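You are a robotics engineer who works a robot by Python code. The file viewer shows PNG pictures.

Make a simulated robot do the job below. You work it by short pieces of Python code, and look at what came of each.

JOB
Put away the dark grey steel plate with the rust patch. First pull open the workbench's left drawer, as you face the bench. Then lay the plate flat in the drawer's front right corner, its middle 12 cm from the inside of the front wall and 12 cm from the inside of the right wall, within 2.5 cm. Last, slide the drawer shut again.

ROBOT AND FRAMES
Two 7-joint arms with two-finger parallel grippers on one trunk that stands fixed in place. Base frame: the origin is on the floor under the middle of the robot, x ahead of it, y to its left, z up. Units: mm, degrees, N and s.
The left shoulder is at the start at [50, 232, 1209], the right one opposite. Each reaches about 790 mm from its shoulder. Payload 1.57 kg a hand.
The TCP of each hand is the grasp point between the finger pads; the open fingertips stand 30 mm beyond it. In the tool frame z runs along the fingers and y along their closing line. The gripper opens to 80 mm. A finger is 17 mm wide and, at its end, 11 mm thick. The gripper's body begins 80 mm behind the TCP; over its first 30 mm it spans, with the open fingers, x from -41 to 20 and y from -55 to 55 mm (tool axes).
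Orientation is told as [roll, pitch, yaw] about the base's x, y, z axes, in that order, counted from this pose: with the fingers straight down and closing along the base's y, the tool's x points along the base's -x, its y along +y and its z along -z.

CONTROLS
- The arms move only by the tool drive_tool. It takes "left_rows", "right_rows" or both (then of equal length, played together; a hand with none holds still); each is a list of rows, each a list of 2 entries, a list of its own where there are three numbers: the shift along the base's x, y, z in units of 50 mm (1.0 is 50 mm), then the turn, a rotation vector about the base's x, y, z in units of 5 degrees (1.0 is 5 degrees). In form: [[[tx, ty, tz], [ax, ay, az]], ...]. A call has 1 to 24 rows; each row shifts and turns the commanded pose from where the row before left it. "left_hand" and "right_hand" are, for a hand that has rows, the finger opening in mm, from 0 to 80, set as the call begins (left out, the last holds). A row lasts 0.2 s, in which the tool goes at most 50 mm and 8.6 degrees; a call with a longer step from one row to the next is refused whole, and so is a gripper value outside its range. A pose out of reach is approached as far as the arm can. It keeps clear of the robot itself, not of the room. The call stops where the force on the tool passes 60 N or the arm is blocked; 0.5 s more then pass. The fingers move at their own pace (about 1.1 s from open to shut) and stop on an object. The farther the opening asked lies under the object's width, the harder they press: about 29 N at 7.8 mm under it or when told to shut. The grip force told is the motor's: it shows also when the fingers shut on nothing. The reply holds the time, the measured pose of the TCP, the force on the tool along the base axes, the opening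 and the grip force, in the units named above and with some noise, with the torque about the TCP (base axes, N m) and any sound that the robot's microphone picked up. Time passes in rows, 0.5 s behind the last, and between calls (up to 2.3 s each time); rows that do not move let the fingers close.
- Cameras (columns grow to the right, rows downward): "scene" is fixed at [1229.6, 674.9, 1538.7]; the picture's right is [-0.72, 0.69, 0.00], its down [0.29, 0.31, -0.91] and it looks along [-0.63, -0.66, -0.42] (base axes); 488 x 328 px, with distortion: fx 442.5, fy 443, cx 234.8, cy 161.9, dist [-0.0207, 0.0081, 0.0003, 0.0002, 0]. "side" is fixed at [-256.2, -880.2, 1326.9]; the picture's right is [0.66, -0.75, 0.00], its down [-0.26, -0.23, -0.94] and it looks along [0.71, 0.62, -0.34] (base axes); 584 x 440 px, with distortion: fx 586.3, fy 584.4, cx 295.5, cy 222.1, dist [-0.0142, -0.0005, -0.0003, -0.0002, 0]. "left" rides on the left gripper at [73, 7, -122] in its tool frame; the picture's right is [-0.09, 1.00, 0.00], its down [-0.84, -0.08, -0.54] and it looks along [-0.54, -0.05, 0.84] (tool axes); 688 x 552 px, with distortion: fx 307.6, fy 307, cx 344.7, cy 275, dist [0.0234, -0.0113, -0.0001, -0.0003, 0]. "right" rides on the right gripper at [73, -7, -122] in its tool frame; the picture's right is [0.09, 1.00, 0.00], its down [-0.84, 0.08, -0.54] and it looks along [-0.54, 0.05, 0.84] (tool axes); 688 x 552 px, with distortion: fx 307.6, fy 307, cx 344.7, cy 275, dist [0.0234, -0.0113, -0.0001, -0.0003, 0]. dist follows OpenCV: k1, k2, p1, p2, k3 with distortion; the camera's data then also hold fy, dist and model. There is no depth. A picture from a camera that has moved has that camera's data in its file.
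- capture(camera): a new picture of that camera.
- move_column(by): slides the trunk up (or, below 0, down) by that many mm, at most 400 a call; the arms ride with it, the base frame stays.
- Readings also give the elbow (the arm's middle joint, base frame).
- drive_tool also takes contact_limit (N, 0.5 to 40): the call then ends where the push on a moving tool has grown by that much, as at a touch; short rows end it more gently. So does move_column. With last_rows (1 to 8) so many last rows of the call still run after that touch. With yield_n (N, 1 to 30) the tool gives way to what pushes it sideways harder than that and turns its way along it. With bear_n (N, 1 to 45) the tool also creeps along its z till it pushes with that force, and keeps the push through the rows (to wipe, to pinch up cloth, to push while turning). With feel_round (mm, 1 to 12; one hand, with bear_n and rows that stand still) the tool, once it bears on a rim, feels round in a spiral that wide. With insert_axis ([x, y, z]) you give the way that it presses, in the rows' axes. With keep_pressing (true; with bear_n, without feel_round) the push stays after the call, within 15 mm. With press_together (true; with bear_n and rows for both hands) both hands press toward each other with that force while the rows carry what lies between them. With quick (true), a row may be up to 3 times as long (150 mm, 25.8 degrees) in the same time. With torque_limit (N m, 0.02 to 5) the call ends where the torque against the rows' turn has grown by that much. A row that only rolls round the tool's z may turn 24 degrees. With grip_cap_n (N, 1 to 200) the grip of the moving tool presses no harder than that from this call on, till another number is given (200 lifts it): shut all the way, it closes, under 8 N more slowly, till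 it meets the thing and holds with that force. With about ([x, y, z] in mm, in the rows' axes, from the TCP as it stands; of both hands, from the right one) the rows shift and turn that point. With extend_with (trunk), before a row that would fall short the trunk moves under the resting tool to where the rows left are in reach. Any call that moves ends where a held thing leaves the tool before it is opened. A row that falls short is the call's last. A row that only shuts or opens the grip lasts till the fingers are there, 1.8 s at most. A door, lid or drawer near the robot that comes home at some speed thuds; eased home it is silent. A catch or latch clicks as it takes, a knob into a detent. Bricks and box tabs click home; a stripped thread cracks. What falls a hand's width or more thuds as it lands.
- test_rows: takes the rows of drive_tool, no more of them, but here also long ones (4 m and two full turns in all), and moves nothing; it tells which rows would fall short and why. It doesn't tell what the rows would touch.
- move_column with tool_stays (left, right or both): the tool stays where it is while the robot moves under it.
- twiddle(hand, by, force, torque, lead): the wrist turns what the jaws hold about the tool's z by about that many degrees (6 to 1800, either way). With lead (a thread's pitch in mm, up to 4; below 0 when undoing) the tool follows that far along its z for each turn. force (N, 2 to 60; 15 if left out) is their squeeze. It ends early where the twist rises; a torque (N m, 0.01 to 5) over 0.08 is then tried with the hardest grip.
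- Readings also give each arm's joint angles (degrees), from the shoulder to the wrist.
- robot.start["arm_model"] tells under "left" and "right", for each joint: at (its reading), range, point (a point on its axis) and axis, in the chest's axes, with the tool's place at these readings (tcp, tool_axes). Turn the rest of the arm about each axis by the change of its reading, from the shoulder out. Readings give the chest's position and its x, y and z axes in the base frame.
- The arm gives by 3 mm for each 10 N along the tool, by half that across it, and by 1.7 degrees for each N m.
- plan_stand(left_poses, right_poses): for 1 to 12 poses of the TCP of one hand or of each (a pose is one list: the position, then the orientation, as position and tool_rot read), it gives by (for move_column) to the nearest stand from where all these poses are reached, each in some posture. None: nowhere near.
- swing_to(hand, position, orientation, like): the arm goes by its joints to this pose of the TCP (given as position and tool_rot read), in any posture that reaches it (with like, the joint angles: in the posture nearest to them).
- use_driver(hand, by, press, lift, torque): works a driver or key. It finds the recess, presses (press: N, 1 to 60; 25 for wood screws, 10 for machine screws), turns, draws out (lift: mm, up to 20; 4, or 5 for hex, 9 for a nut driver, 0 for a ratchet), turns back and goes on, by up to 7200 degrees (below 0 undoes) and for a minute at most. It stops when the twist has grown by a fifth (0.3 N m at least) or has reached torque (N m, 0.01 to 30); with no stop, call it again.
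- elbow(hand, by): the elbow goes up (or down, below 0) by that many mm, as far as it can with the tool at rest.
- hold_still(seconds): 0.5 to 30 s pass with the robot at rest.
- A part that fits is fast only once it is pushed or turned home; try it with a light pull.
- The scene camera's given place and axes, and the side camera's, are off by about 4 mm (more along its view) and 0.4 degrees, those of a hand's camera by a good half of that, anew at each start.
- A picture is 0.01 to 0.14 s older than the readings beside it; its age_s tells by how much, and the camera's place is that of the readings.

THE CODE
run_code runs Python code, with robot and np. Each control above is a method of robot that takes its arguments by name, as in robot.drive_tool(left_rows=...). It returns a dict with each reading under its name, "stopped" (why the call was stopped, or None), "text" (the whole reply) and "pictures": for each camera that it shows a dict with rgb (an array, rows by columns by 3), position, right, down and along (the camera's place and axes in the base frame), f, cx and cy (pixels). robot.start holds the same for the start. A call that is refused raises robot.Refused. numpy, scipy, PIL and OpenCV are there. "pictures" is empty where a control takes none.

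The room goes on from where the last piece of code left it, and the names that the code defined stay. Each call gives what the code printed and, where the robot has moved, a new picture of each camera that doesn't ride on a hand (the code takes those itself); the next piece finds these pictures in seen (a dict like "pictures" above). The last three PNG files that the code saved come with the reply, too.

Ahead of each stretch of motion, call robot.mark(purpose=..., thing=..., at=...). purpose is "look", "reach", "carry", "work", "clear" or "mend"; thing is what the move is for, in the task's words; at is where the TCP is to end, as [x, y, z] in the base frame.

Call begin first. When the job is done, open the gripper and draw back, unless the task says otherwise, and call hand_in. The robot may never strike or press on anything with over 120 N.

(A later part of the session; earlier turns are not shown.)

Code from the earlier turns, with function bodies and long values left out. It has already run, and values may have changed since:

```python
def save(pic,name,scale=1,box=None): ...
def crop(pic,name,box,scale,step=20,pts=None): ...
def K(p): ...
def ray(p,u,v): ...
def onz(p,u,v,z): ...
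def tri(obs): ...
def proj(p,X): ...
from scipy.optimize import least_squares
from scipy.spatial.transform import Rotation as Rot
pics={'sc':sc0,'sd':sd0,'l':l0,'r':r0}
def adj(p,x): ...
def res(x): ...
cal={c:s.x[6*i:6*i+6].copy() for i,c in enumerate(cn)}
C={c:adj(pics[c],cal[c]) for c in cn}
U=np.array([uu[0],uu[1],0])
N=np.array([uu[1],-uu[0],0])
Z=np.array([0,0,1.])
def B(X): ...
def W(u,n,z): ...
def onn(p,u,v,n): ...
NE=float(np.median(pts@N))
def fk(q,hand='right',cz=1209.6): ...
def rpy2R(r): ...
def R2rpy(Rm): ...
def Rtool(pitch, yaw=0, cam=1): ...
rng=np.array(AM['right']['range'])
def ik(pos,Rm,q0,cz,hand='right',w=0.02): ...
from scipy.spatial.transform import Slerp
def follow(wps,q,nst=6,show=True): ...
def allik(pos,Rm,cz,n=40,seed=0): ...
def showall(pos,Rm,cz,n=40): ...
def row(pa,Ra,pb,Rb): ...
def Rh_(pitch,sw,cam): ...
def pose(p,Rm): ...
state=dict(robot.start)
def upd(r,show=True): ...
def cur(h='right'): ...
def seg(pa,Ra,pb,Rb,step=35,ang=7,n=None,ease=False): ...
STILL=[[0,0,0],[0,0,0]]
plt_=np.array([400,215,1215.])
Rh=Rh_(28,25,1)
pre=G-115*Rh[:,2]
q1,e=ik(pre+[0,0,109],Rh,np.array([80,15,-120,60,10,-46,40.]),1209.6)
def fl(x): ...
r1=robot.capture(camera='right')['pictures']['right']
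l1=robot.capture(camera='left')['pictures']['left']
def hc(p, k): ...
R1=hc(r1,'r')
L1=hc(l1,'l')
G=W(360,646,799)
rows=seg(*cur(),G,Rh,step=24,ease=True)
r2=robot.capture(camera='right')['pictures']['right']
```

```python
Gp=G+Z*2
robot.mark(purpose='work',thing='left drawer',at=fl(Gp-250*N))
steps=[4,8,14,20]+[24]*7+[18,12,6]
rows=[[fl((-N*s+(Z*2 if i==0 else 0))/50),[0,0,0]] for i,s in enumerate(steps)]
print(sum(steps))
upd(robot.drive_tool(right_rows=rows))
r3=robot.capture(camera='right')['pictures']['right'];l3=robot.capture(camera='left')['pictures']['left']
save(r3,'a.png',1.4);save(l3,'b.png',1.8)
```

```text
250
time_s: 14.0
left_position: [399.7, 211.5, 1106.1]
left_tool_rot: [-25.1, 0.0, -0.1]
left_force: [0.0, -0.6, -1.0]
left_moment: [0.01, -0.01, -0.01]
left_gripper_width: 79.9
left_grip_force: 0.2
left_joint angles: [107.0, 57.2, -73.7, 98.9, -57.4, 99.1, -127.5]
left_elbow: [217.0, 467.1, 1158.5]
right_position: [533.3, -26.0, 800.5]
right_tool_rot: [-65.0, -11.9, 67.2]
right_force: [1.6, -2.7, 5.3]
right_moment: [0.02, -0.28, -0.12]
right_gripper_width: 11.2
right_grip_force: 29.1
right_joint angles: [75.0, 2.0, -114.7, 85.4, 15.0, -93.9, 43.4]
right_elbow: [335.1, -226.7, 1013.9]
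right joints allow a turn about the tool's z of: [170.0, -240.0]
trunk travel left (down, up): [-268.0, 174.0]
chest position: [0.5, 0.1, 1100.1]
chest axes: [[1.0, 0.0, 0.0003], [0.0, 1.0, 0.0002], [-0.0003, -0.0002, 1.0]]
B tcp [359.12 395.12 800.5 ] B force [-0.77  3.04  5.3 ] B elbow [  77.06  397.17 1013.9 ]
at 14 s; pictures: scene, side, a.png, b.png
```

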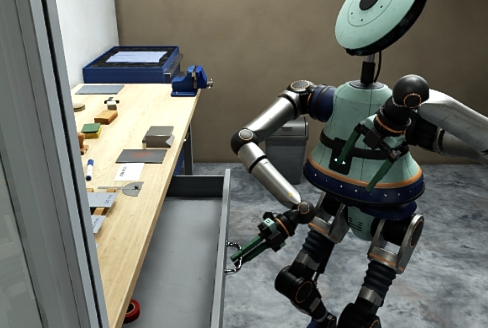

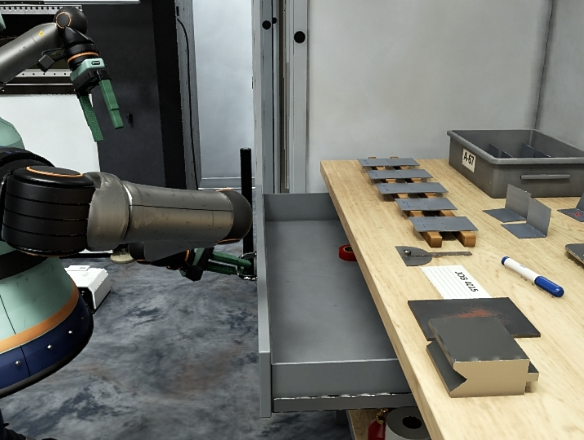

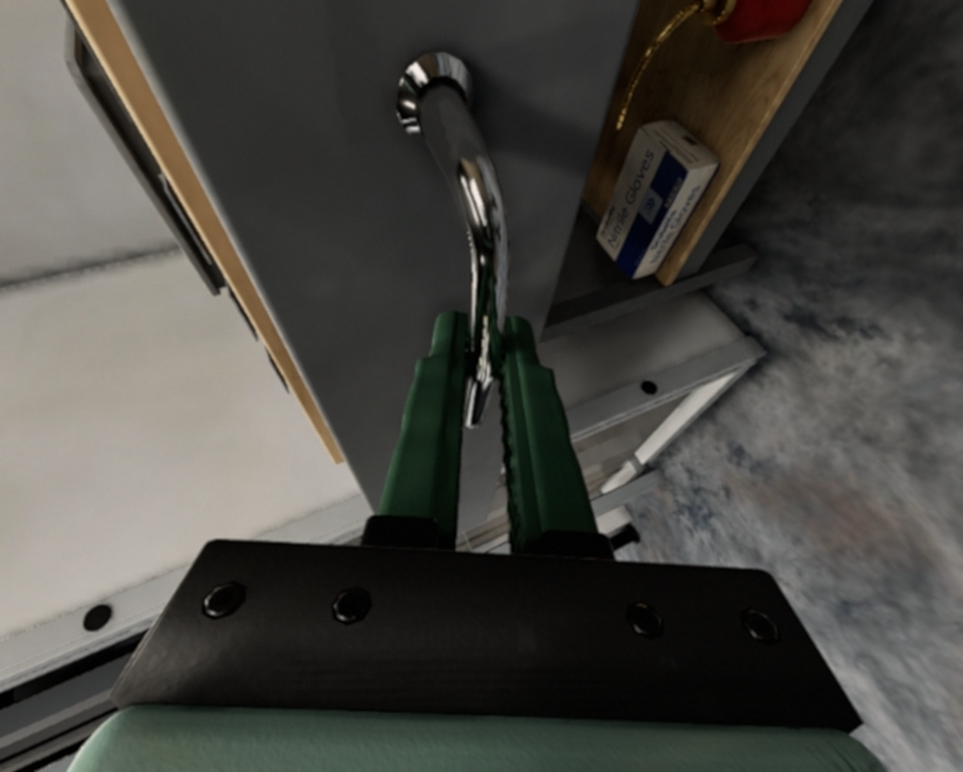

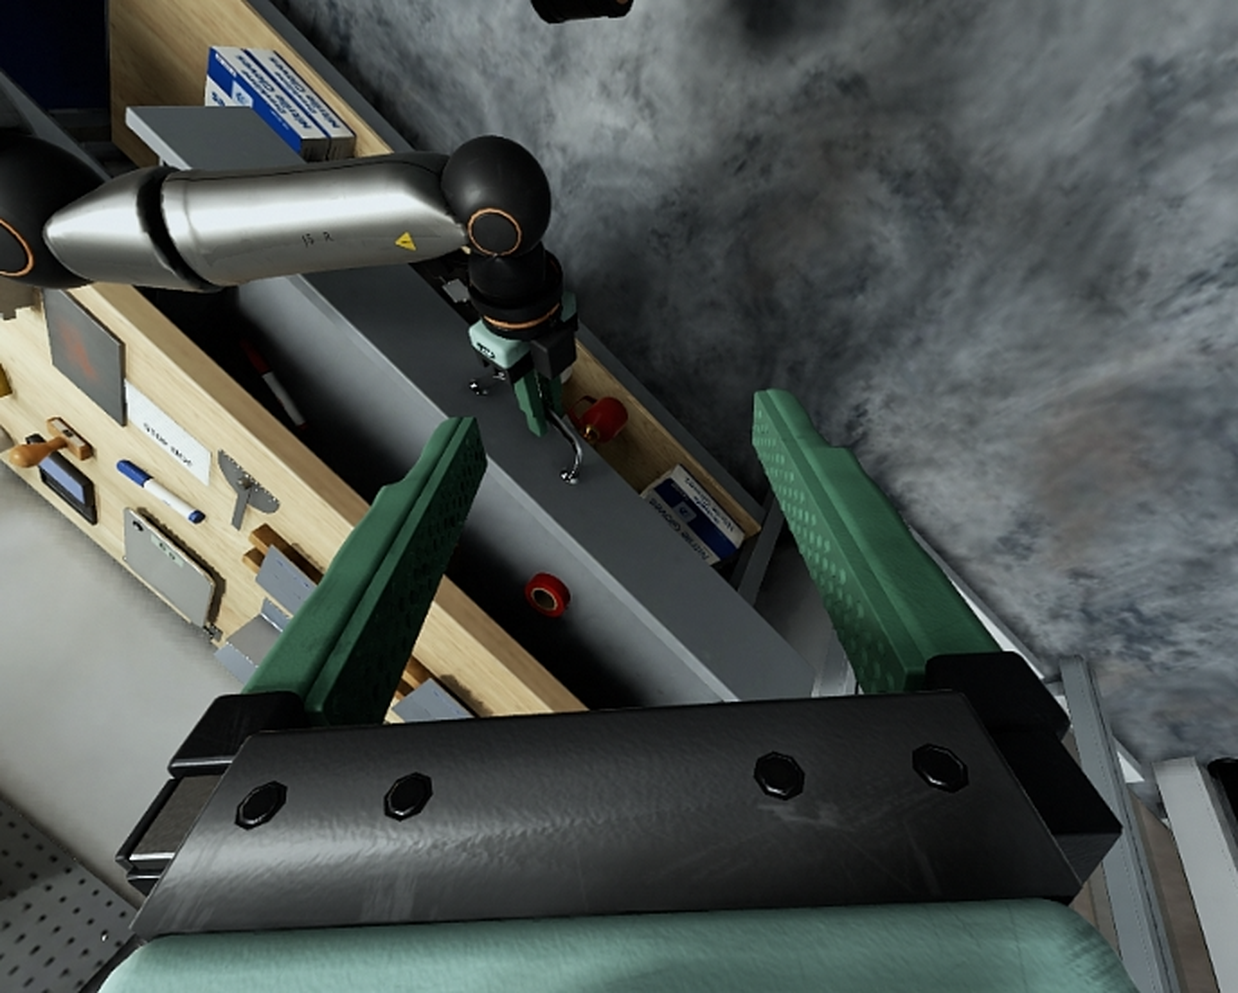

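```python
sc3=seen['scene'];sd3=seen['side'];L3=hc(l3,'l')
def gam(p,g=0.6):
    q=dict(p);q['rgb']=(255*(p['rgb']/255.)**g).astype(np.uint8);return q
crop(gam(sc3),'a.png',(150,155,250,235),11,10)
crop(gam(sd3,0.8),'b.png',(245,330,425,430),7,10)
crop(gam(l3),'c.png',(50,40,250,260),5,10)
```

```text
at 14 s; pictures: a.png, b.png, c.png
```

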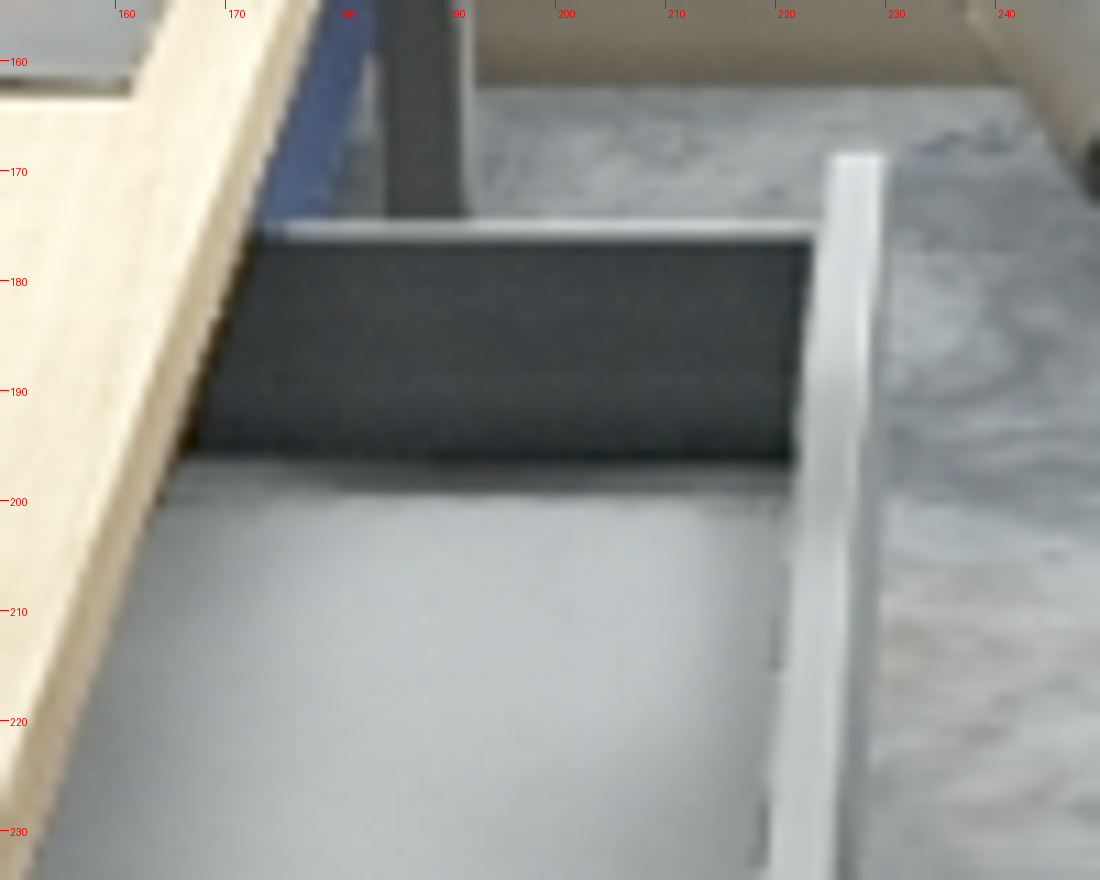

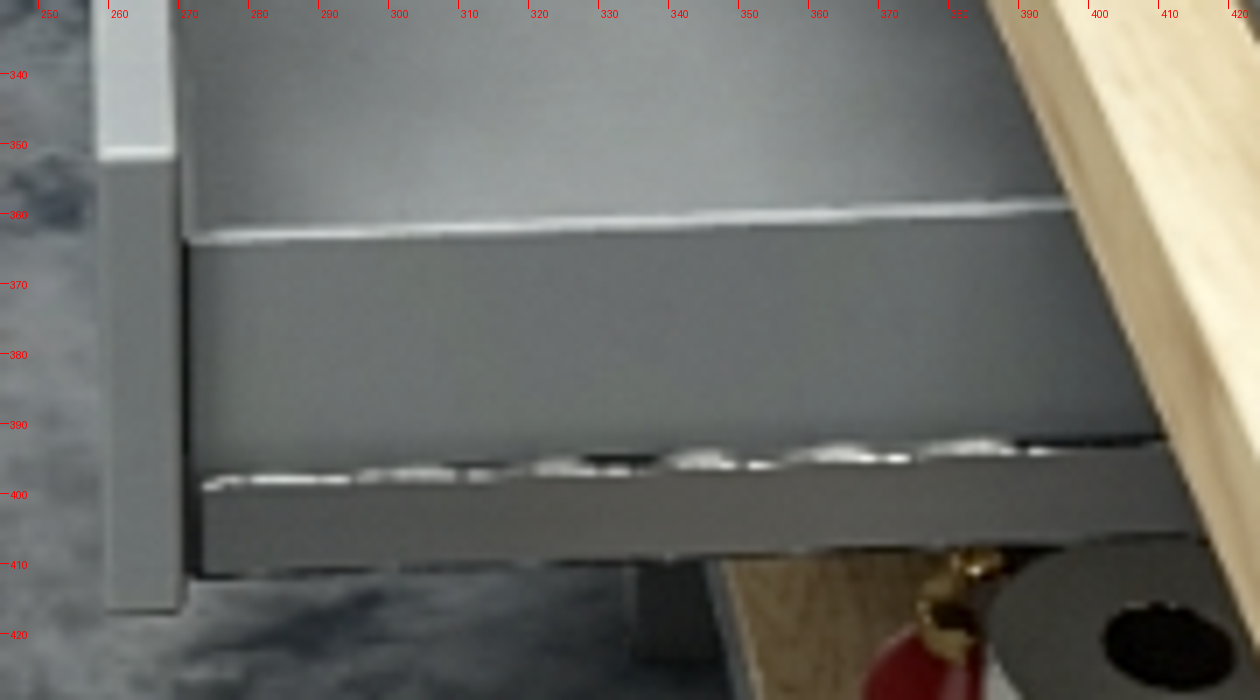

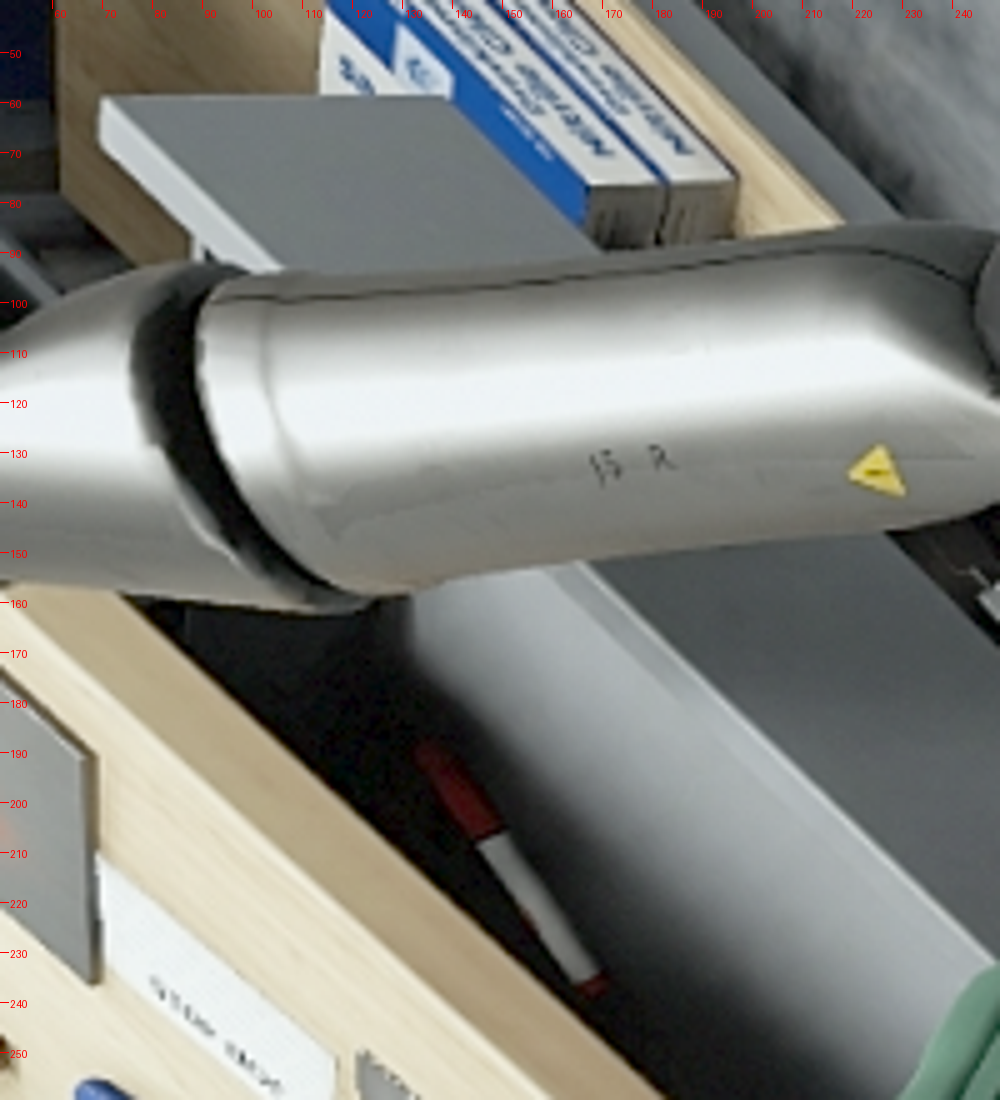

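```python
crop(gam(sd3,0.8),'a.png',(240,175,380,295),9,10)
crop(sc3,'b.png',(210,170,330,290),9,10)
```

```text
at 14 s; pictures: a.png, b.png
```

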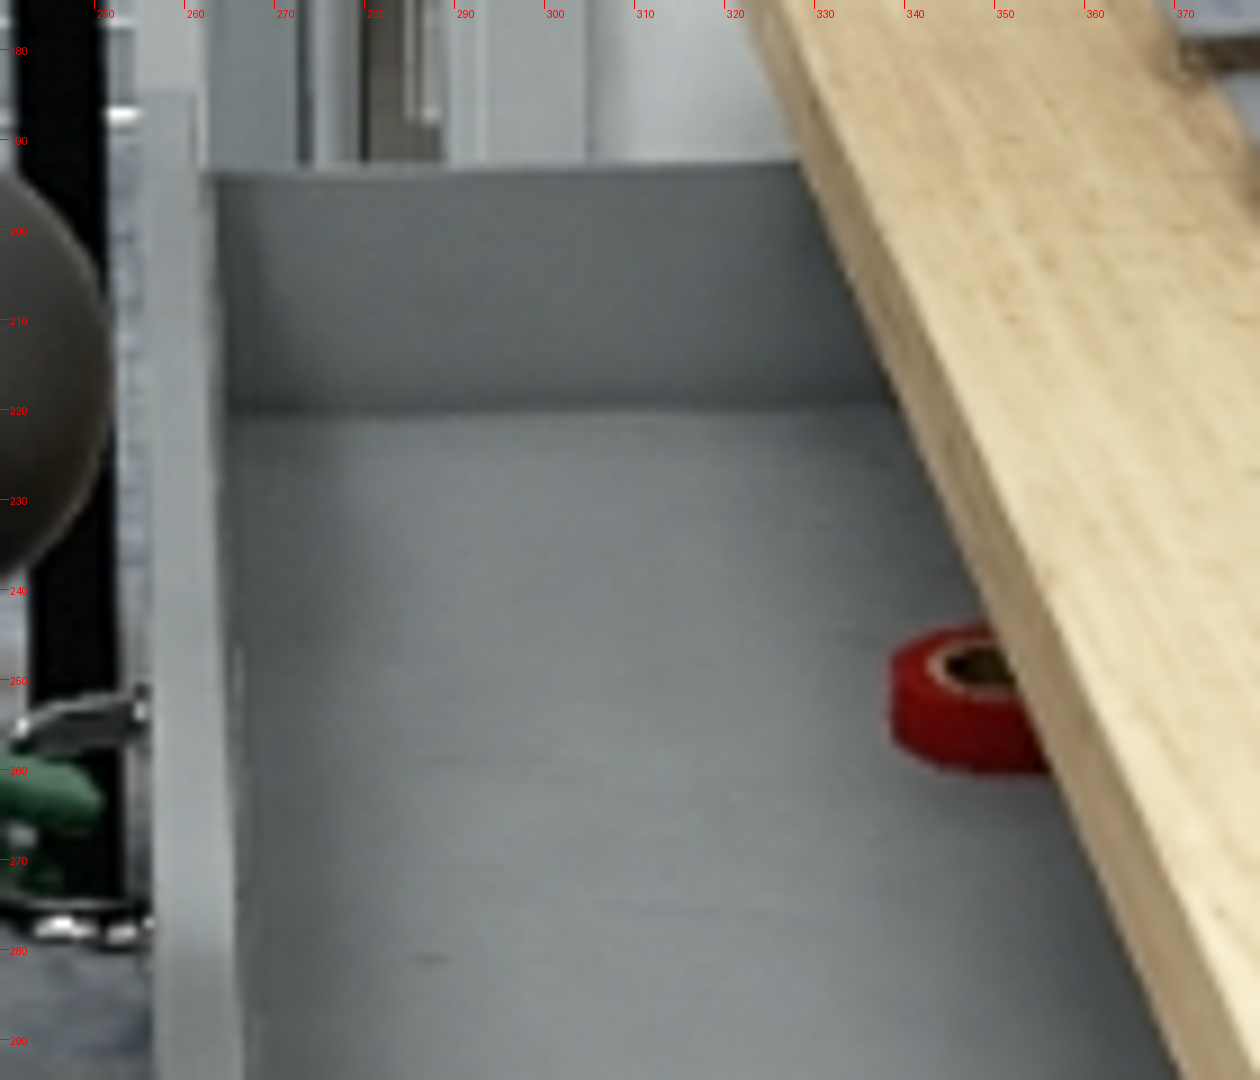

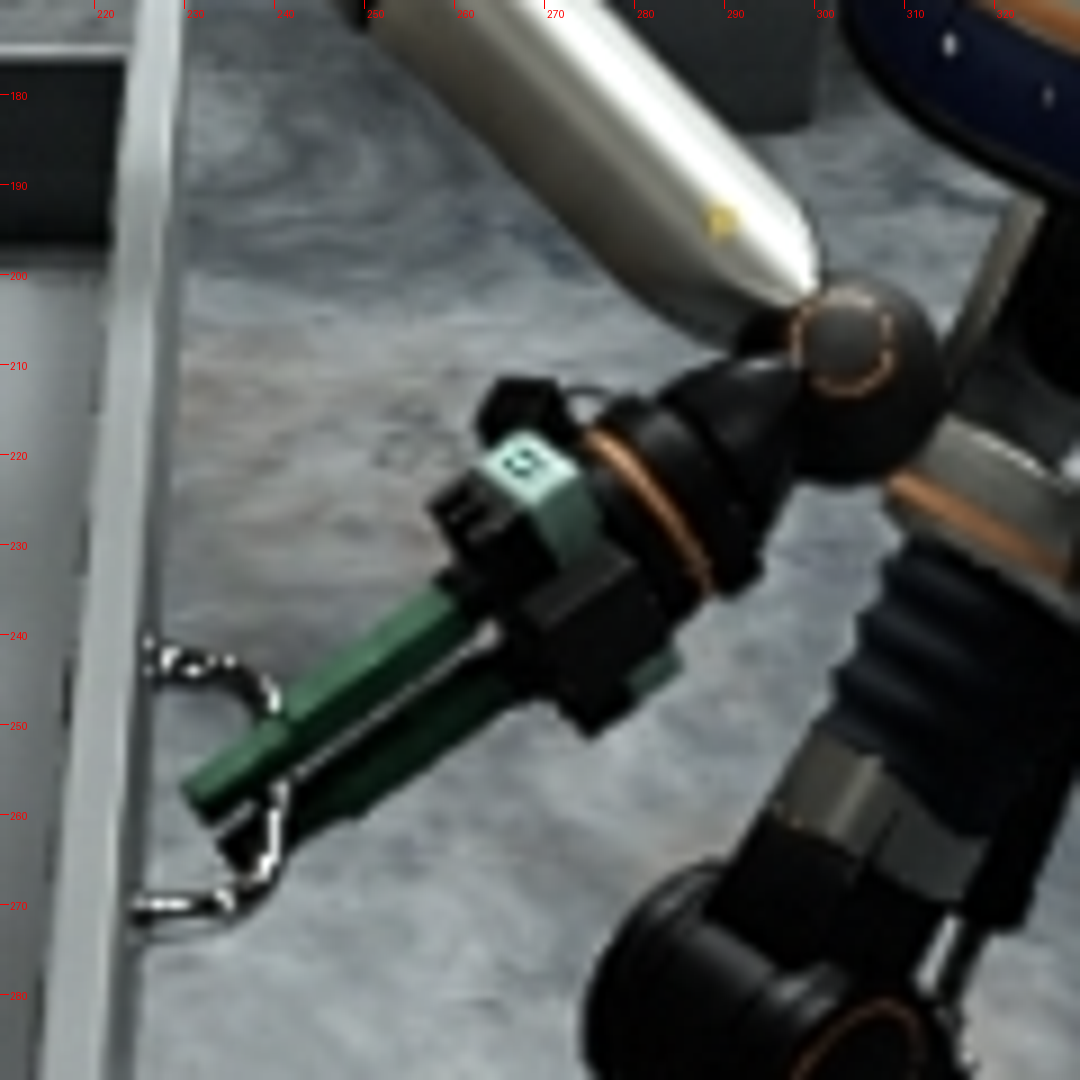

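```python
SC=C['sc'];SD=C['sd']
def T(nm,obs):
    X,e=tri(obs);print(nm,B(X),e);return B(X)
def onu(p,u,v,uu):
    o,d=ray(p,u,v); return o+d*(uu-o@U)/(d@U)
T('panel top outer',[(SC,229.8,168.3),(SD,258.5,352.5),(L3,70.3,58.8)])
T('panel top inner',[(SC,225,168.3),(SD,269.5,352.3),(L3,69.5,68)])
T('panel bot outer',[(SD,259.5,417),(L3,139,58.8)])
a=T('side wall top inner at panel',[(SC,223.4,176.2),(SD,271.5,362.6)])
print('floor right',B(onu(SC,200,196.5,a[0])))
x=B(onn(SD,263.5,193.7,a[1]));print('left wall top',x,B(onu(SD,265,220.4,x[0])))
print('marker',B(onz(L3,135,188,755)),B(onz(L3,169,238,755)))
T('tape',[(SD,351,248.3),(L3,303,331)])
```

```text
panel top outer [-67.57 442.99 857.7 ] [2.3, 1.5, 2.4]
panel top inner [-68.36 459.48 857.78] [1.6, 1.4, 2.4]
panel bot outer [-66.07 443.87 741.26] [1.6, 1.6]
side wall top inner at panel [-58.12 462.76 831.63] [0.6, 0.6]
floor right [-58.12 549.62 748.23]
left wall top [521.67 462.76 914.02] [521.67 465.28 846.64]
marker [-13.8  737.02 755.  ] [109.78 797.21 755.  ]
tape [522.88 675.54 765.42] [2.4, 2.4]
at 14 s; pictures: none, as the robot has not moved
```

```python
Rz=lambda a:Rot.from_euler('z',a,degrees=True).as_matrix()
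def Rplace(th,sw,cam=-1,yaw=-90): return Rz(yaw)@Rh_(th,sw,cam)
def minq6(pos,Rm,cz,q=None):
    if q is None: q=np.array([95,3,-135,70,106,-105,-100.])
    lo=rng[:,0]+5;hi=rng[:,1]-5;lo[5]=-170;hi[5]=170
    def f(q):
        p,Rr,_=fk(q,'right',cz)
        return np.r_[p-pos,Rot.from_matrix(Rr@Rm.T).as_rotvec()*300,(q[2]+125)*0.05]
    s=least_squares(f,q,bounds=(lo,hi));return s.x,np.linalg.norm(s.fun[:6])
for nc in(480,512,545):
  for sw in(10,20,30):
    for cz in(1100,1170):
      out=[]
      for th,ut,zt in((33,-17+145*np.cos(.576),880+79),(33,-17+145*np.cos(.576),748+79),(42,-17+145*.743,748+97),(45,170,780)):
        q,e=minq6(W(ut,nc-10,zt),Rplace(th,sw),cz);out.append((int(q[5]),int(q[3]),round(e)))
      print(nc,sw,cz,out)
```

```text
480 10 1100 [(-123, 79, 0), (-114, 70, 0), (-107, 84, 0), (-103, 55, 0)]
480 10 1170 [(-118, 76, 0), (-110, 59, 0), (-103, 77, 0), (-99, 39, 0)]
480 20 1100 [(-122, 87, 0), (-114, 78, 0), (-108, 91, 0), (-103, 63, 0)]
480 20 1170 [(-118, 84, 0), (-110, 67, 0), (-104, 83, 0), (-99, 49, 0)]
480 30 1100 [(-121, 94, 0), (-116, 84, 0), (-111, 97, 0), (-104, 70, 0)]
480 30 1170 [(-119, 91, 0), (-112, 74, 0), (-107, 89, 0), (-100, 57, 0)]
512 10 1100 [(-124, 74, 0), (-114, 64, 0), (-108, 78, 0), (-103, 47, 0)]
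512 10 1170 [(-119, 70, 0), (-110, 52, 0), (-103, 71, 0), (-99, 27, 0)]
512 20 1100 [(-122, 82, 0), (-114, 73, 0), (-108, 86, 0), (-102, 57, 0)]
512 20 1170 [(-118, 79, 0), (-109, 61, 0), (-104, 78, 0), (-97, 42, 0)]
512 30 1100 [(-121, 90, 0), (-115, 80, 0), (-110, 93, 0), (-103, 65, 0)]
512 30 1170 [(-118, 87, 0), (-110, 70, 0), (-106, 85, 0), (-98, 52, 0)]
545 10 1100 [(-124, 66, 0), (-114, 56, 0), (-108, 72, 0), (-103, 36, 0)]
545 10 1170 [(-119, 63, 0), (-109, 42, 0), (-102, 63, 0), (-98, 7, 7)]
545 20 1100 [(-122, 76, 0), (-113, 66, 0), (-107, 80, 0), (-101, 49, 0)]
545 20 1170 [(-117, 73, 0), (-108, 54, 0), (-102, 72, 0), (-95, 30, 0)]
545 30 1100 [(-121, 85, 0), (-113, 75, 0), (-108, 88, 0), (-101, 60, 0)]
545 30 1170 [(-117, 82, 0), (-108, 64, 0), (-104, 80, 0), (-95, 44, 0)]
at 14 s; pictures: none, as the robot has not moved
```

```python
def test(wps,label=''):
    # wps: (pos,R,chest z); emulate the chest height by shifting
    p,Rm=cur();cz=state['chest position'][2];rows=[]
    for w in wps:
        pb=np.array(w[0])-Z*((w[2] if len(w)>2 else cz)-cz)
        r_=row(p,Rm,pb,w[1]);rows.append([fl(r_[0]),fl(r_[1])]);p,Rm=pb,w[1]
    try: print(label,robot.test_rows(right_rows=rows)['text'])
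    except robot.Refused as e: print(label,'refused',e)
Go=Gp-335*N;nc=497
for czg in(1150,1200,1250):
  for czp in(1110,1150):
    wps=[(Go,Rh),(Go-45*Rh[:,2],Rh_(33,30,1)),(W(300,300,940),Rh_(50,30,1)),(W(100,560,1010),Rtool(70,10,1)),(W(-69,745,960),Rtool(75,0,1),czg),(W(-69,745,936),Rtool(75,0,1),czg),(W(-69,655,936),Rtool(75,0,1),czg),
     (W(-69,600,950),Rtool(45,0,1),czg),(W(-69,545,915),Rtool(8,0,1),czg),(W(-69,600,904),Rtool(8,0,1),czg),(W(-69,600,950),Rtool(10,0,1),czg),(W(20,510,990),Rtool(30,-40,1),czg),(W(88,nc,960),Rtool(45,-90,1),czg),(W(88,nc,850),Rtool(44,-90,1),czp),(W(160,nc,793),Rtool(46,-90,1),czp)]
    test(wps,f'{czg} {czp}')
```

```text
1150 1110 every row is in reach
1150 1150 every row is in reach
1200 1110 every row is in reach
1200 1150 every row is in reach
1250 1110 every row is in reach
1250 1150 every row is in reach
at 14 s; pictures: scene, side
```

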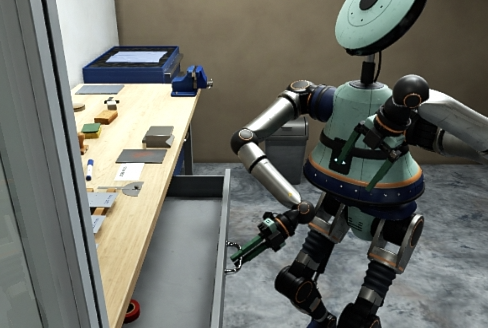

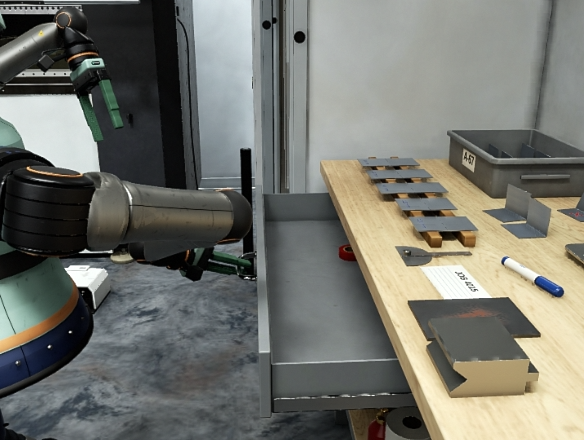

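```python
robot.mark(purpose='work',thing='left drawer',at=fl(Go))
rows=[[fl(-N*s/50),[0,0,0]] for s in [17]*5]
upd(robot.drive_tool(right_rows=rows,contact_limit=20))
l4=robot.capture(camera='left')['pictures']['left'];save(l4,'b.png',1.8)
```

```text
time_s: 17.9
left_position: [400.0, 211.5, 1106.0]
left_tool_rot: [-25.1, 0.1, -0.1]
left_force: [-0.6, -0.6, -0.6]
left_moment: [-0.03, 0.03, -0.01]
left_gripper_width: 79.9
left_grip_force: 0.0
left_joint angles: [106.9, 57.2, -73.7, 99.0, -57.5, 98.9, -127.6]
left_elbow: [215.0, 467.6, 1156.8]
right_position: [474.0, 33.7, 802.4]
right_tool_rot: [-65.0, -12.0, 67.2]
right_force: [2.0, -2.4, 3.9]
right_moment: [0.06, -0.2, -0.14]
right_gripper_width: 11.2
right_grip_force: 28.8
right_joint angles: [71.0, -8.4, -113.9, 84.5, 15.8, -104.0, 45.2]
right_elbow: [320.9, -171.3, 1002.4]
right joints allow a turn about the tool's z of: [140.0, -240.0]
trunk travel left (down, up): [-268.0, 174.0]
chest position: [-0.6, 0.2, 1101.1]
chest axes: [[1.0, 0.0, -0.0001], [0.0, 1.0, 0.0002], [0.0001, -0.0002, 1.0]]
B tcp [359.32 310.97 802.4 ] B force [-0.28  3.11  3.9 ] B elbow [ 106.14  347.93 1002.4 ]
at 18 s; pictures: scene, side, b.png
```

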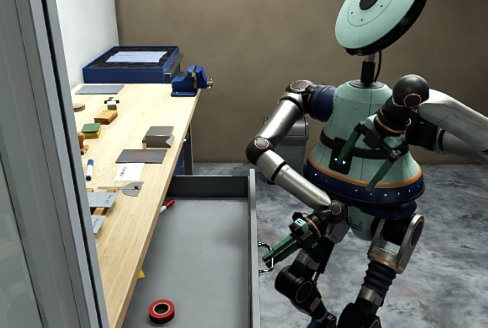

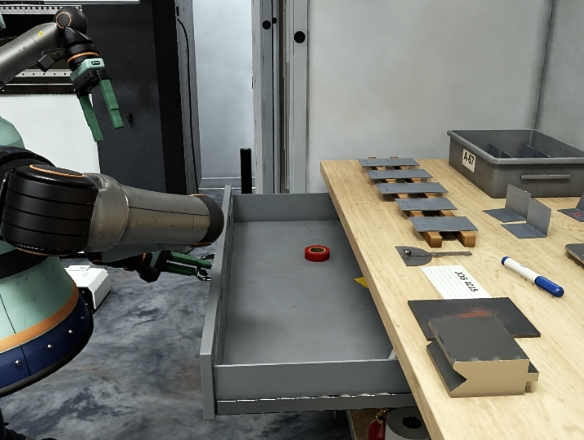

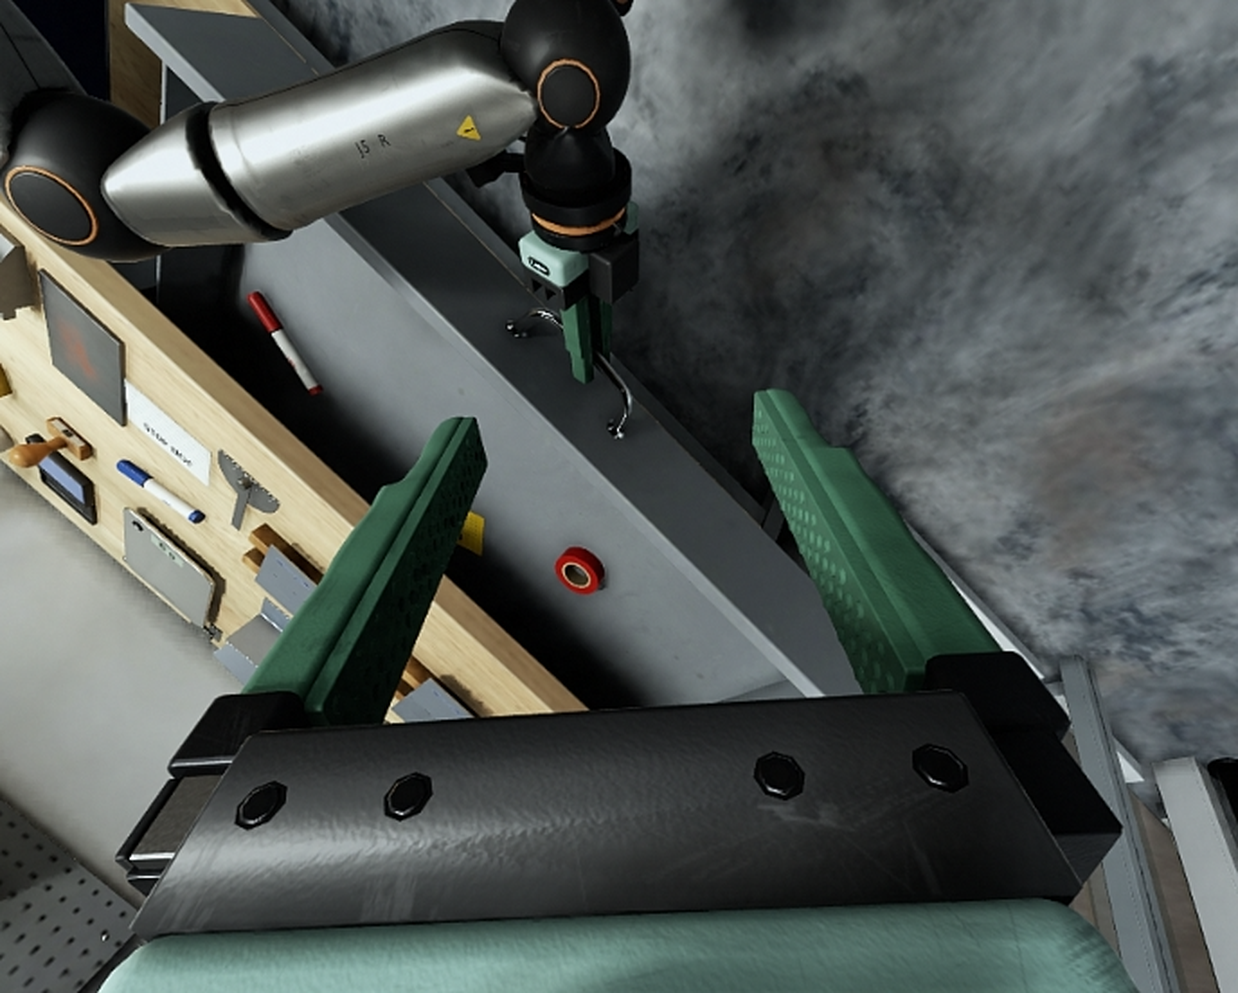

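```python
from scipy.interpolate import CubicSpline,PchipInterpolator
from scipy.spatial.transform import RotationSpline
def path(wps,step=32,ang=6,start=None,ends=(0.4,0.4)):
    p,Rm=cur() if start is None else start
    Ps=np.array([p]+[w[0] for w in wps]);Rs=Rot.from_matrix([Rm]+[w[1] for w in wps])
    d=np.maximum(np.linalg.norm(np.diff(Ps,axis=0),axis=1)/step,np.degrees((Rs[1:]*Rs[:-1].inv()).magnitude())/ang)
    t=np.r_[0,np.cumsum(d)]
    n=max(1,int(np.ceil(t[-1]-sum(ends))));w=np.r_[[ends[0]] if ends[0] else [],np.ones(n),[ends[1]] if ends[1] else []]
    ts=np.minimum(np.r_[0,np.cumsum(w)]/w.sum()*t[-1],t[-1])
    Bp=PchipInterpolator(t,B(Ps))(ts);PP=np.array([W(*b) for b in Bp]);RR=Slerp(t,Rs)(ts).as_matrix()
    rows=[[fl(x) for x in row(PP[i],RR[i],PP[i+1],RR[i+1])] for i in range(len(ts)-1)]
    return rows,PP,RR
Rv=Rtool(90,0,1)
w1=[(Go-38*Rh[:,2],Rh_(31,28,1)),(W(325,285,880),Rh_(42,28,1)),(W(275,345,945),Rh_(55,24,1)),(W(100,570,1000),Rtool(74,12,1)),(W(-69,756,975),Rv)]
rows,PP,RR=path(w1,step=38,ang=7);print(len(rows));print(B(PP).round())
print(robot.test_rows(right_rows=rows)['text'])
for czg in(1101,1130,1160):
    wps=w1+[(W(-69,756,932),Rv),(W(-69,664,932),Rv),(W(-69,640,965),Rtool(80,0,1)),
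     (W(-69,590,950),Rtool(45,0,1),czg),(W(-69,540,912),Rtool(8,0,1),czg),(W(-69,598,904),Rtool(8,0,1),czg),(W(-69,598,950),Rtool(10,0,1),czg),(W(20,510,990),Rtool(30,-40,1),czg),(W(88,nc,960),Rtool(45,-90,1),czg),(W(88,nc,850),Rtool(44,-90,1),czg),(W(160,nc,793),Rtool(46,-90,1),czg)]
    test(wps,f'{czg}')
    if czg!=1130: follow([(*cur(),1101)]+[(w[0],w[1],w[2] if len(w)>2 else 1101) for w in wps],np.array(state['right_joint angles']))
```

```text
21
[[ 359.  311.  802.]
 [ 353.  294.  807.]
 [ 339.  281.  829.]
 [ 329.  284.  869.]
 [ 315.  293.  900.]
 [ 296.  317.  926.]
 [ 275.  345.  945.]
 [ 255.  370.  956.]
 [ 233.  398.  967.]
 [ 211.  428.  977.]
 [ 188.  458.  985.]
 [ 165.  489.  992.]
 [ 141.  519.  997.]
 [ 117.  549.  999.]
 [  93.  578. 1000.]
 [  69.  607.  999.]
 [  44.  635.  998.]
 [  19.  663.  995.]
 [  -7.  690.  991.]
 [ -32.  718.  986.]
 [ -58.  745.  978.]
 [ -69.  756.  975.]]
every row is in reach
1101 right hand would fall short: row 10, 11, 13 (row 10: joint 4 at its end (1 is at the shoulder); short by 45.0 mm and 27.0 degrees; another posture of the arm reaches the last pose; with extend_with the robot looks for a place from which the rows are in reach)
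[344. 281. 817.] 1101 q [  72.   -7. -112.   94.   17. -107.   46.] err 0.0 elb [ 104.  353. 1004.] wr [245. 122. 913.]
[325. 285. 880.] 1101 q [  77.    1.  -99.  108.   26. -109.   44.] err 0.0 elb [  84.  393. 1032.] wr [ 226.  147. 1004.]
[275. 345. 945.] 1101 q [  81.   20.  -82.  121.   44. -108.   38.] err 0.0 elb [  13.  456. 1061.] wr [ 190.  235. 1102.]
[ 100.  570. 1000.] 1101 q [  87.   58.  -67.  102.   77. -106.  -18.] err 0.0 elb [-178.  491. 1100.] wr [  88.  513. 1202.]
[-69. 756. 975.] 1101 q [  94.   54.  -70.   34.   72. -104.  -67.] err 0.0 elb [-159.  493. 1120.] wr [ -69.  756. 1185.]
[-69. 756. 932.] 1101 q [  87.   57.  -70.   38.   75. -100.  -65.] err 0.0 elb [-169.  492. 1099.] wr [ -69.  756. 1142.]
[-69. 664. 932.] 1101 q [  79.   76.  -68.   80.   85. -101.  -42.] err 0.0 elb [-264.  462. 1091.] wr [ -69.  664. 1142.]
[-69. 640. 965.] 1101 q [ 81.  83. -66.  97.  82. -99. -33.] err 0.0 elb [-295.  444. 1100.] wr [ -69.  604. 1172.]
[-69. 590. 950.] 1101 q [ 73.  98. -75. 137.  45. -84.  -2.] err 0.0 elb [-350.  394. 1113.] wr [ -69.  442. 1098.]
[-69. 540. 912.] 1101 q [  54.   83. -104.  143.  -27. -111.   29.] err 21.5 elb [-302.  435. 1063.] wr [-67. 335. 936.]
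[-69. 598. 904.] 1101 q [  57.   86. -101.  135.  -22.  -97.   30.] err 0.0 elb [-313.  429. 1077.] wr [-69. 390. 933.]
[-69. 598. 950.] 1101 q [ 63.  92. -96. 141. -13. -94.  22.] err 0.0 elb [-332.  413. 1095.] wr [-69. 391. 986.]
[ 20. 510. 990.] 1101 q [ 127.   35. -134.  122.   84. -114.   67.] err 5.1 elb [ -94.  458. 1240.] wr [ 137.  371. 1095.]
[ 88. 497. 960.] 1101 q [ 114.   26. -129.   80.  115. -114.   86.] err 0.0 elb [ -31.  460. 1201.] wr [ 236.  497. 1108.]
[ 88. 497. 850.] 1101 q [ 101.   23. -132.   75.  110. -104.   87.] err 0.0 elb [  -5.  465. 1141.] wr [239. 497. 996.]
[160. 497. 793.] 1101 q [  88.    7. -130.   46.  110. -103.   78.] err 0.0 elb [  64.  422. 1077.] wr [306. 497. 944.]
1130 right hand would fall short: row 10, 13 (row 10: joint 4 at its end (1 is at the shoulder); short by 38.0 mm and 22.0 degrees; another posture of the arm reaches the last pose; with extend_with the robot looks for a place from which the rows are in reach)
1160 every row is in reach
[344. 281. 817.] 1101 q [  72.   -7. -112.   94.   17. -107.   46.] err 0.0 elb [ 104.  353. 1004.] wr [245. 122. 913.]
[325. 285. 880.] 1101 q [  77.    1.  -99.  108.   26. -109.   44.] err 0.0 elb [  84.  393. 1032.] wr [ 226.  147. 1004.]
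[275. 345. 945.] 1101 q [  81.   20.  -82.  121.   44. -108.   38.] err 0.0 elb [  13.  456. 1061.] wr [ 190.  235. 1102.]
[ 100.  570. 1000.] 1101 q [  87.   58.  -67.  102.   77. -106.  -18.] err 0.0 elb [-178.  491. 1100.] wr [  88.  513. 1202.]
[-69. 756. 975.] 1101 q [  94.   54.  -70.   34.   72. -104.  -67.] err 0.0 elb [-159.  493. 1120.] wr [ -69.  756. 1185.]
[-69. 756. 932.] 1101 q [  87.   57.  -70.   38.   75. -100.  -65.] err 0.0 elb [-169.  492. 1099.] wr [ -69.  756. 1142.]
[-69. 664. 932.] 1101 q [  79.   76.  -68.   80.   85. -101.  -42.] err 0.0 elb [-264.  462. 1091.] wr [ -69.  664. 1142.]
[-69. 640. 965.] 1101 q [ 81.  83. -66.  97.  82. -99. -33.] err 0.0 elb [-295.  444. 1100.] wr [ -69.  604. 1172.]
[-69. 590. 950.] 1160 q [ 66.  96. -83. 135.  34. -78.   7.] err 0.0 elb [-344.  402. 1167.] wr [ -69.  442. 1098.]
[-69. 540. 912.] 1160 q [  45.   76. -104.  134.  -31. -111.   35.] err 0.0 elb [-285.  441. 1093.] wr [-69. 332. 941.]
[-69. 598. 904.] 1160 q [  48.   79. -101.  125.  -27.  -99.   37.] err 0.0 elb [-291.  440. 1106.] wr [-69. 390. 933.]
[-69. 598. 950.] 1160 q [ 53.  86. -97. 134. -21. -96.  30.] err 0.0 elb [-312.  429. 1132.] wr [-69. 391. 986.]
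[ 20. 510. 990.] 1160 q [  19.   -7.  -10.  121.  -77. -114.  -45.] err 0.1 elb [-22. 251. 890.] wr [ 137.  371. 1095.]
[ 88. 497. 960.] 1160 q [  61.  -22.   45.   62.  -97. -114.    5.] err 69.8 elb [ 117.  307. 1037.] wr [ 231.  565. 1087.]
[ 88. 497. 850.] 1160 q [  44.  -22.   32.   63.  -81. -114.   17.] err 63.9 elb [ 87. 273. 973.] wr [237. 516. 983.]
[160. 497. 793.] 1160 q [  55.  -19.   35.   31.  -71. -111.   42.] err 20.3 elb [ 101.  309. 1010.] wr [306. 497. 944.]
at 18 s; pictures: scene, side
```

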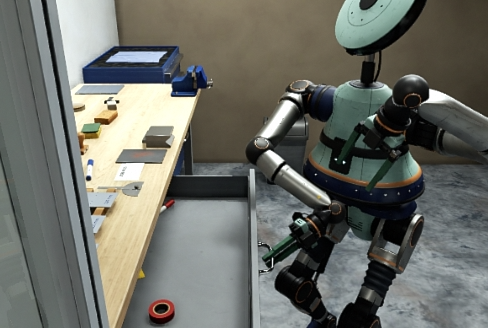

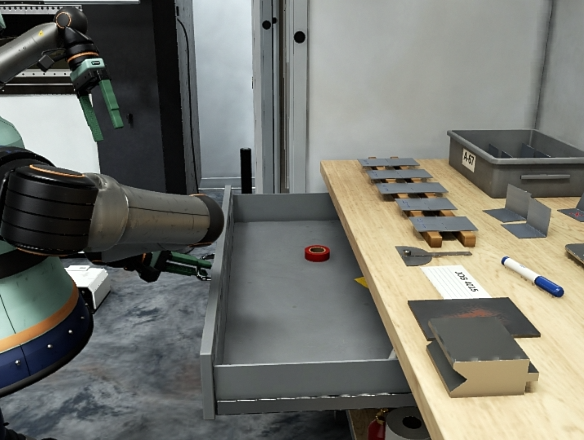

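```python
robot.mark(purpose='clear',thing='left drawer',at=fl(Go-38*Rh[:,2]))
upd(robot.drive_tool(right_rows=[STILL],right_hand=28),False)
print(state['right_gripper_width'],B(cur()[0]))
rows,PP,RR=path(w1,step=38,ang=7)
robot.mark(purpose='reach',thing='dark grey steel plate with the rust patch',at=fl(w1[-1][0]))
upd(robot.drive_tool(right_rows=rows))
r5=robot.capture(camera='right')['pictures']['right'];l5=robot.capture(camera='left')['pictures']['left']
save(r5,'a.png',1.6);save(l5,'b.png',1.8)
```

```text
28.1 [359.32 310.55 802.3 ]
time_s: 23.5
left_position: [399.8, 211.6, 1106.1]
left_tool_rot: [-25.1, 0.0, -0.1]
left_force: [0.8, -0.9, -0.7]
left_moment: [-0.01, 0.02, 0.01]
left_gripper_width: 79.9
left_grip_force: 0.0
left_joint angles: [106.8, 57.3, -73.7, 99.1, -57.5, 98.9, -127.5]
left_elbow: [215.0, 467.6, 1156.8]
right_position: [486.9, -582.7, 970.3]
right_tool_rot: [0.8, 0.0, 45.5]
right_force: [-0.6, -0.2, 1.0]
right_moment: [0.03, -0.02, -0.04]
right_gripper_width: 28.1
right_grip_force: 0.1
right_joint angles: [98.3, 53.8, -83.8, 31.7, 81.9, -101.6, -68.1]
right_elbow: [236.3, -461.5, 1127.1]
right joints allow a turn about the tool's z of: [240.0, -100.0]
trunk travel left (down, up): [-269.0, 174.0]
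chest position: [-0.8, 0.4, 1101.4]
chest axes: [[1.0, 0.0, 0.0002], [0.0, 1.0, 0.0001], [-0.0002, -0.0001, 1.0]]
B tcp [-66.96 756.39 970.3 ] B force [-0.57 -0.28  1.  ] B elbow [-158.73  493.58 1127.1 ]
at 23 s; pictures: scene, side, a.png, b.png
```

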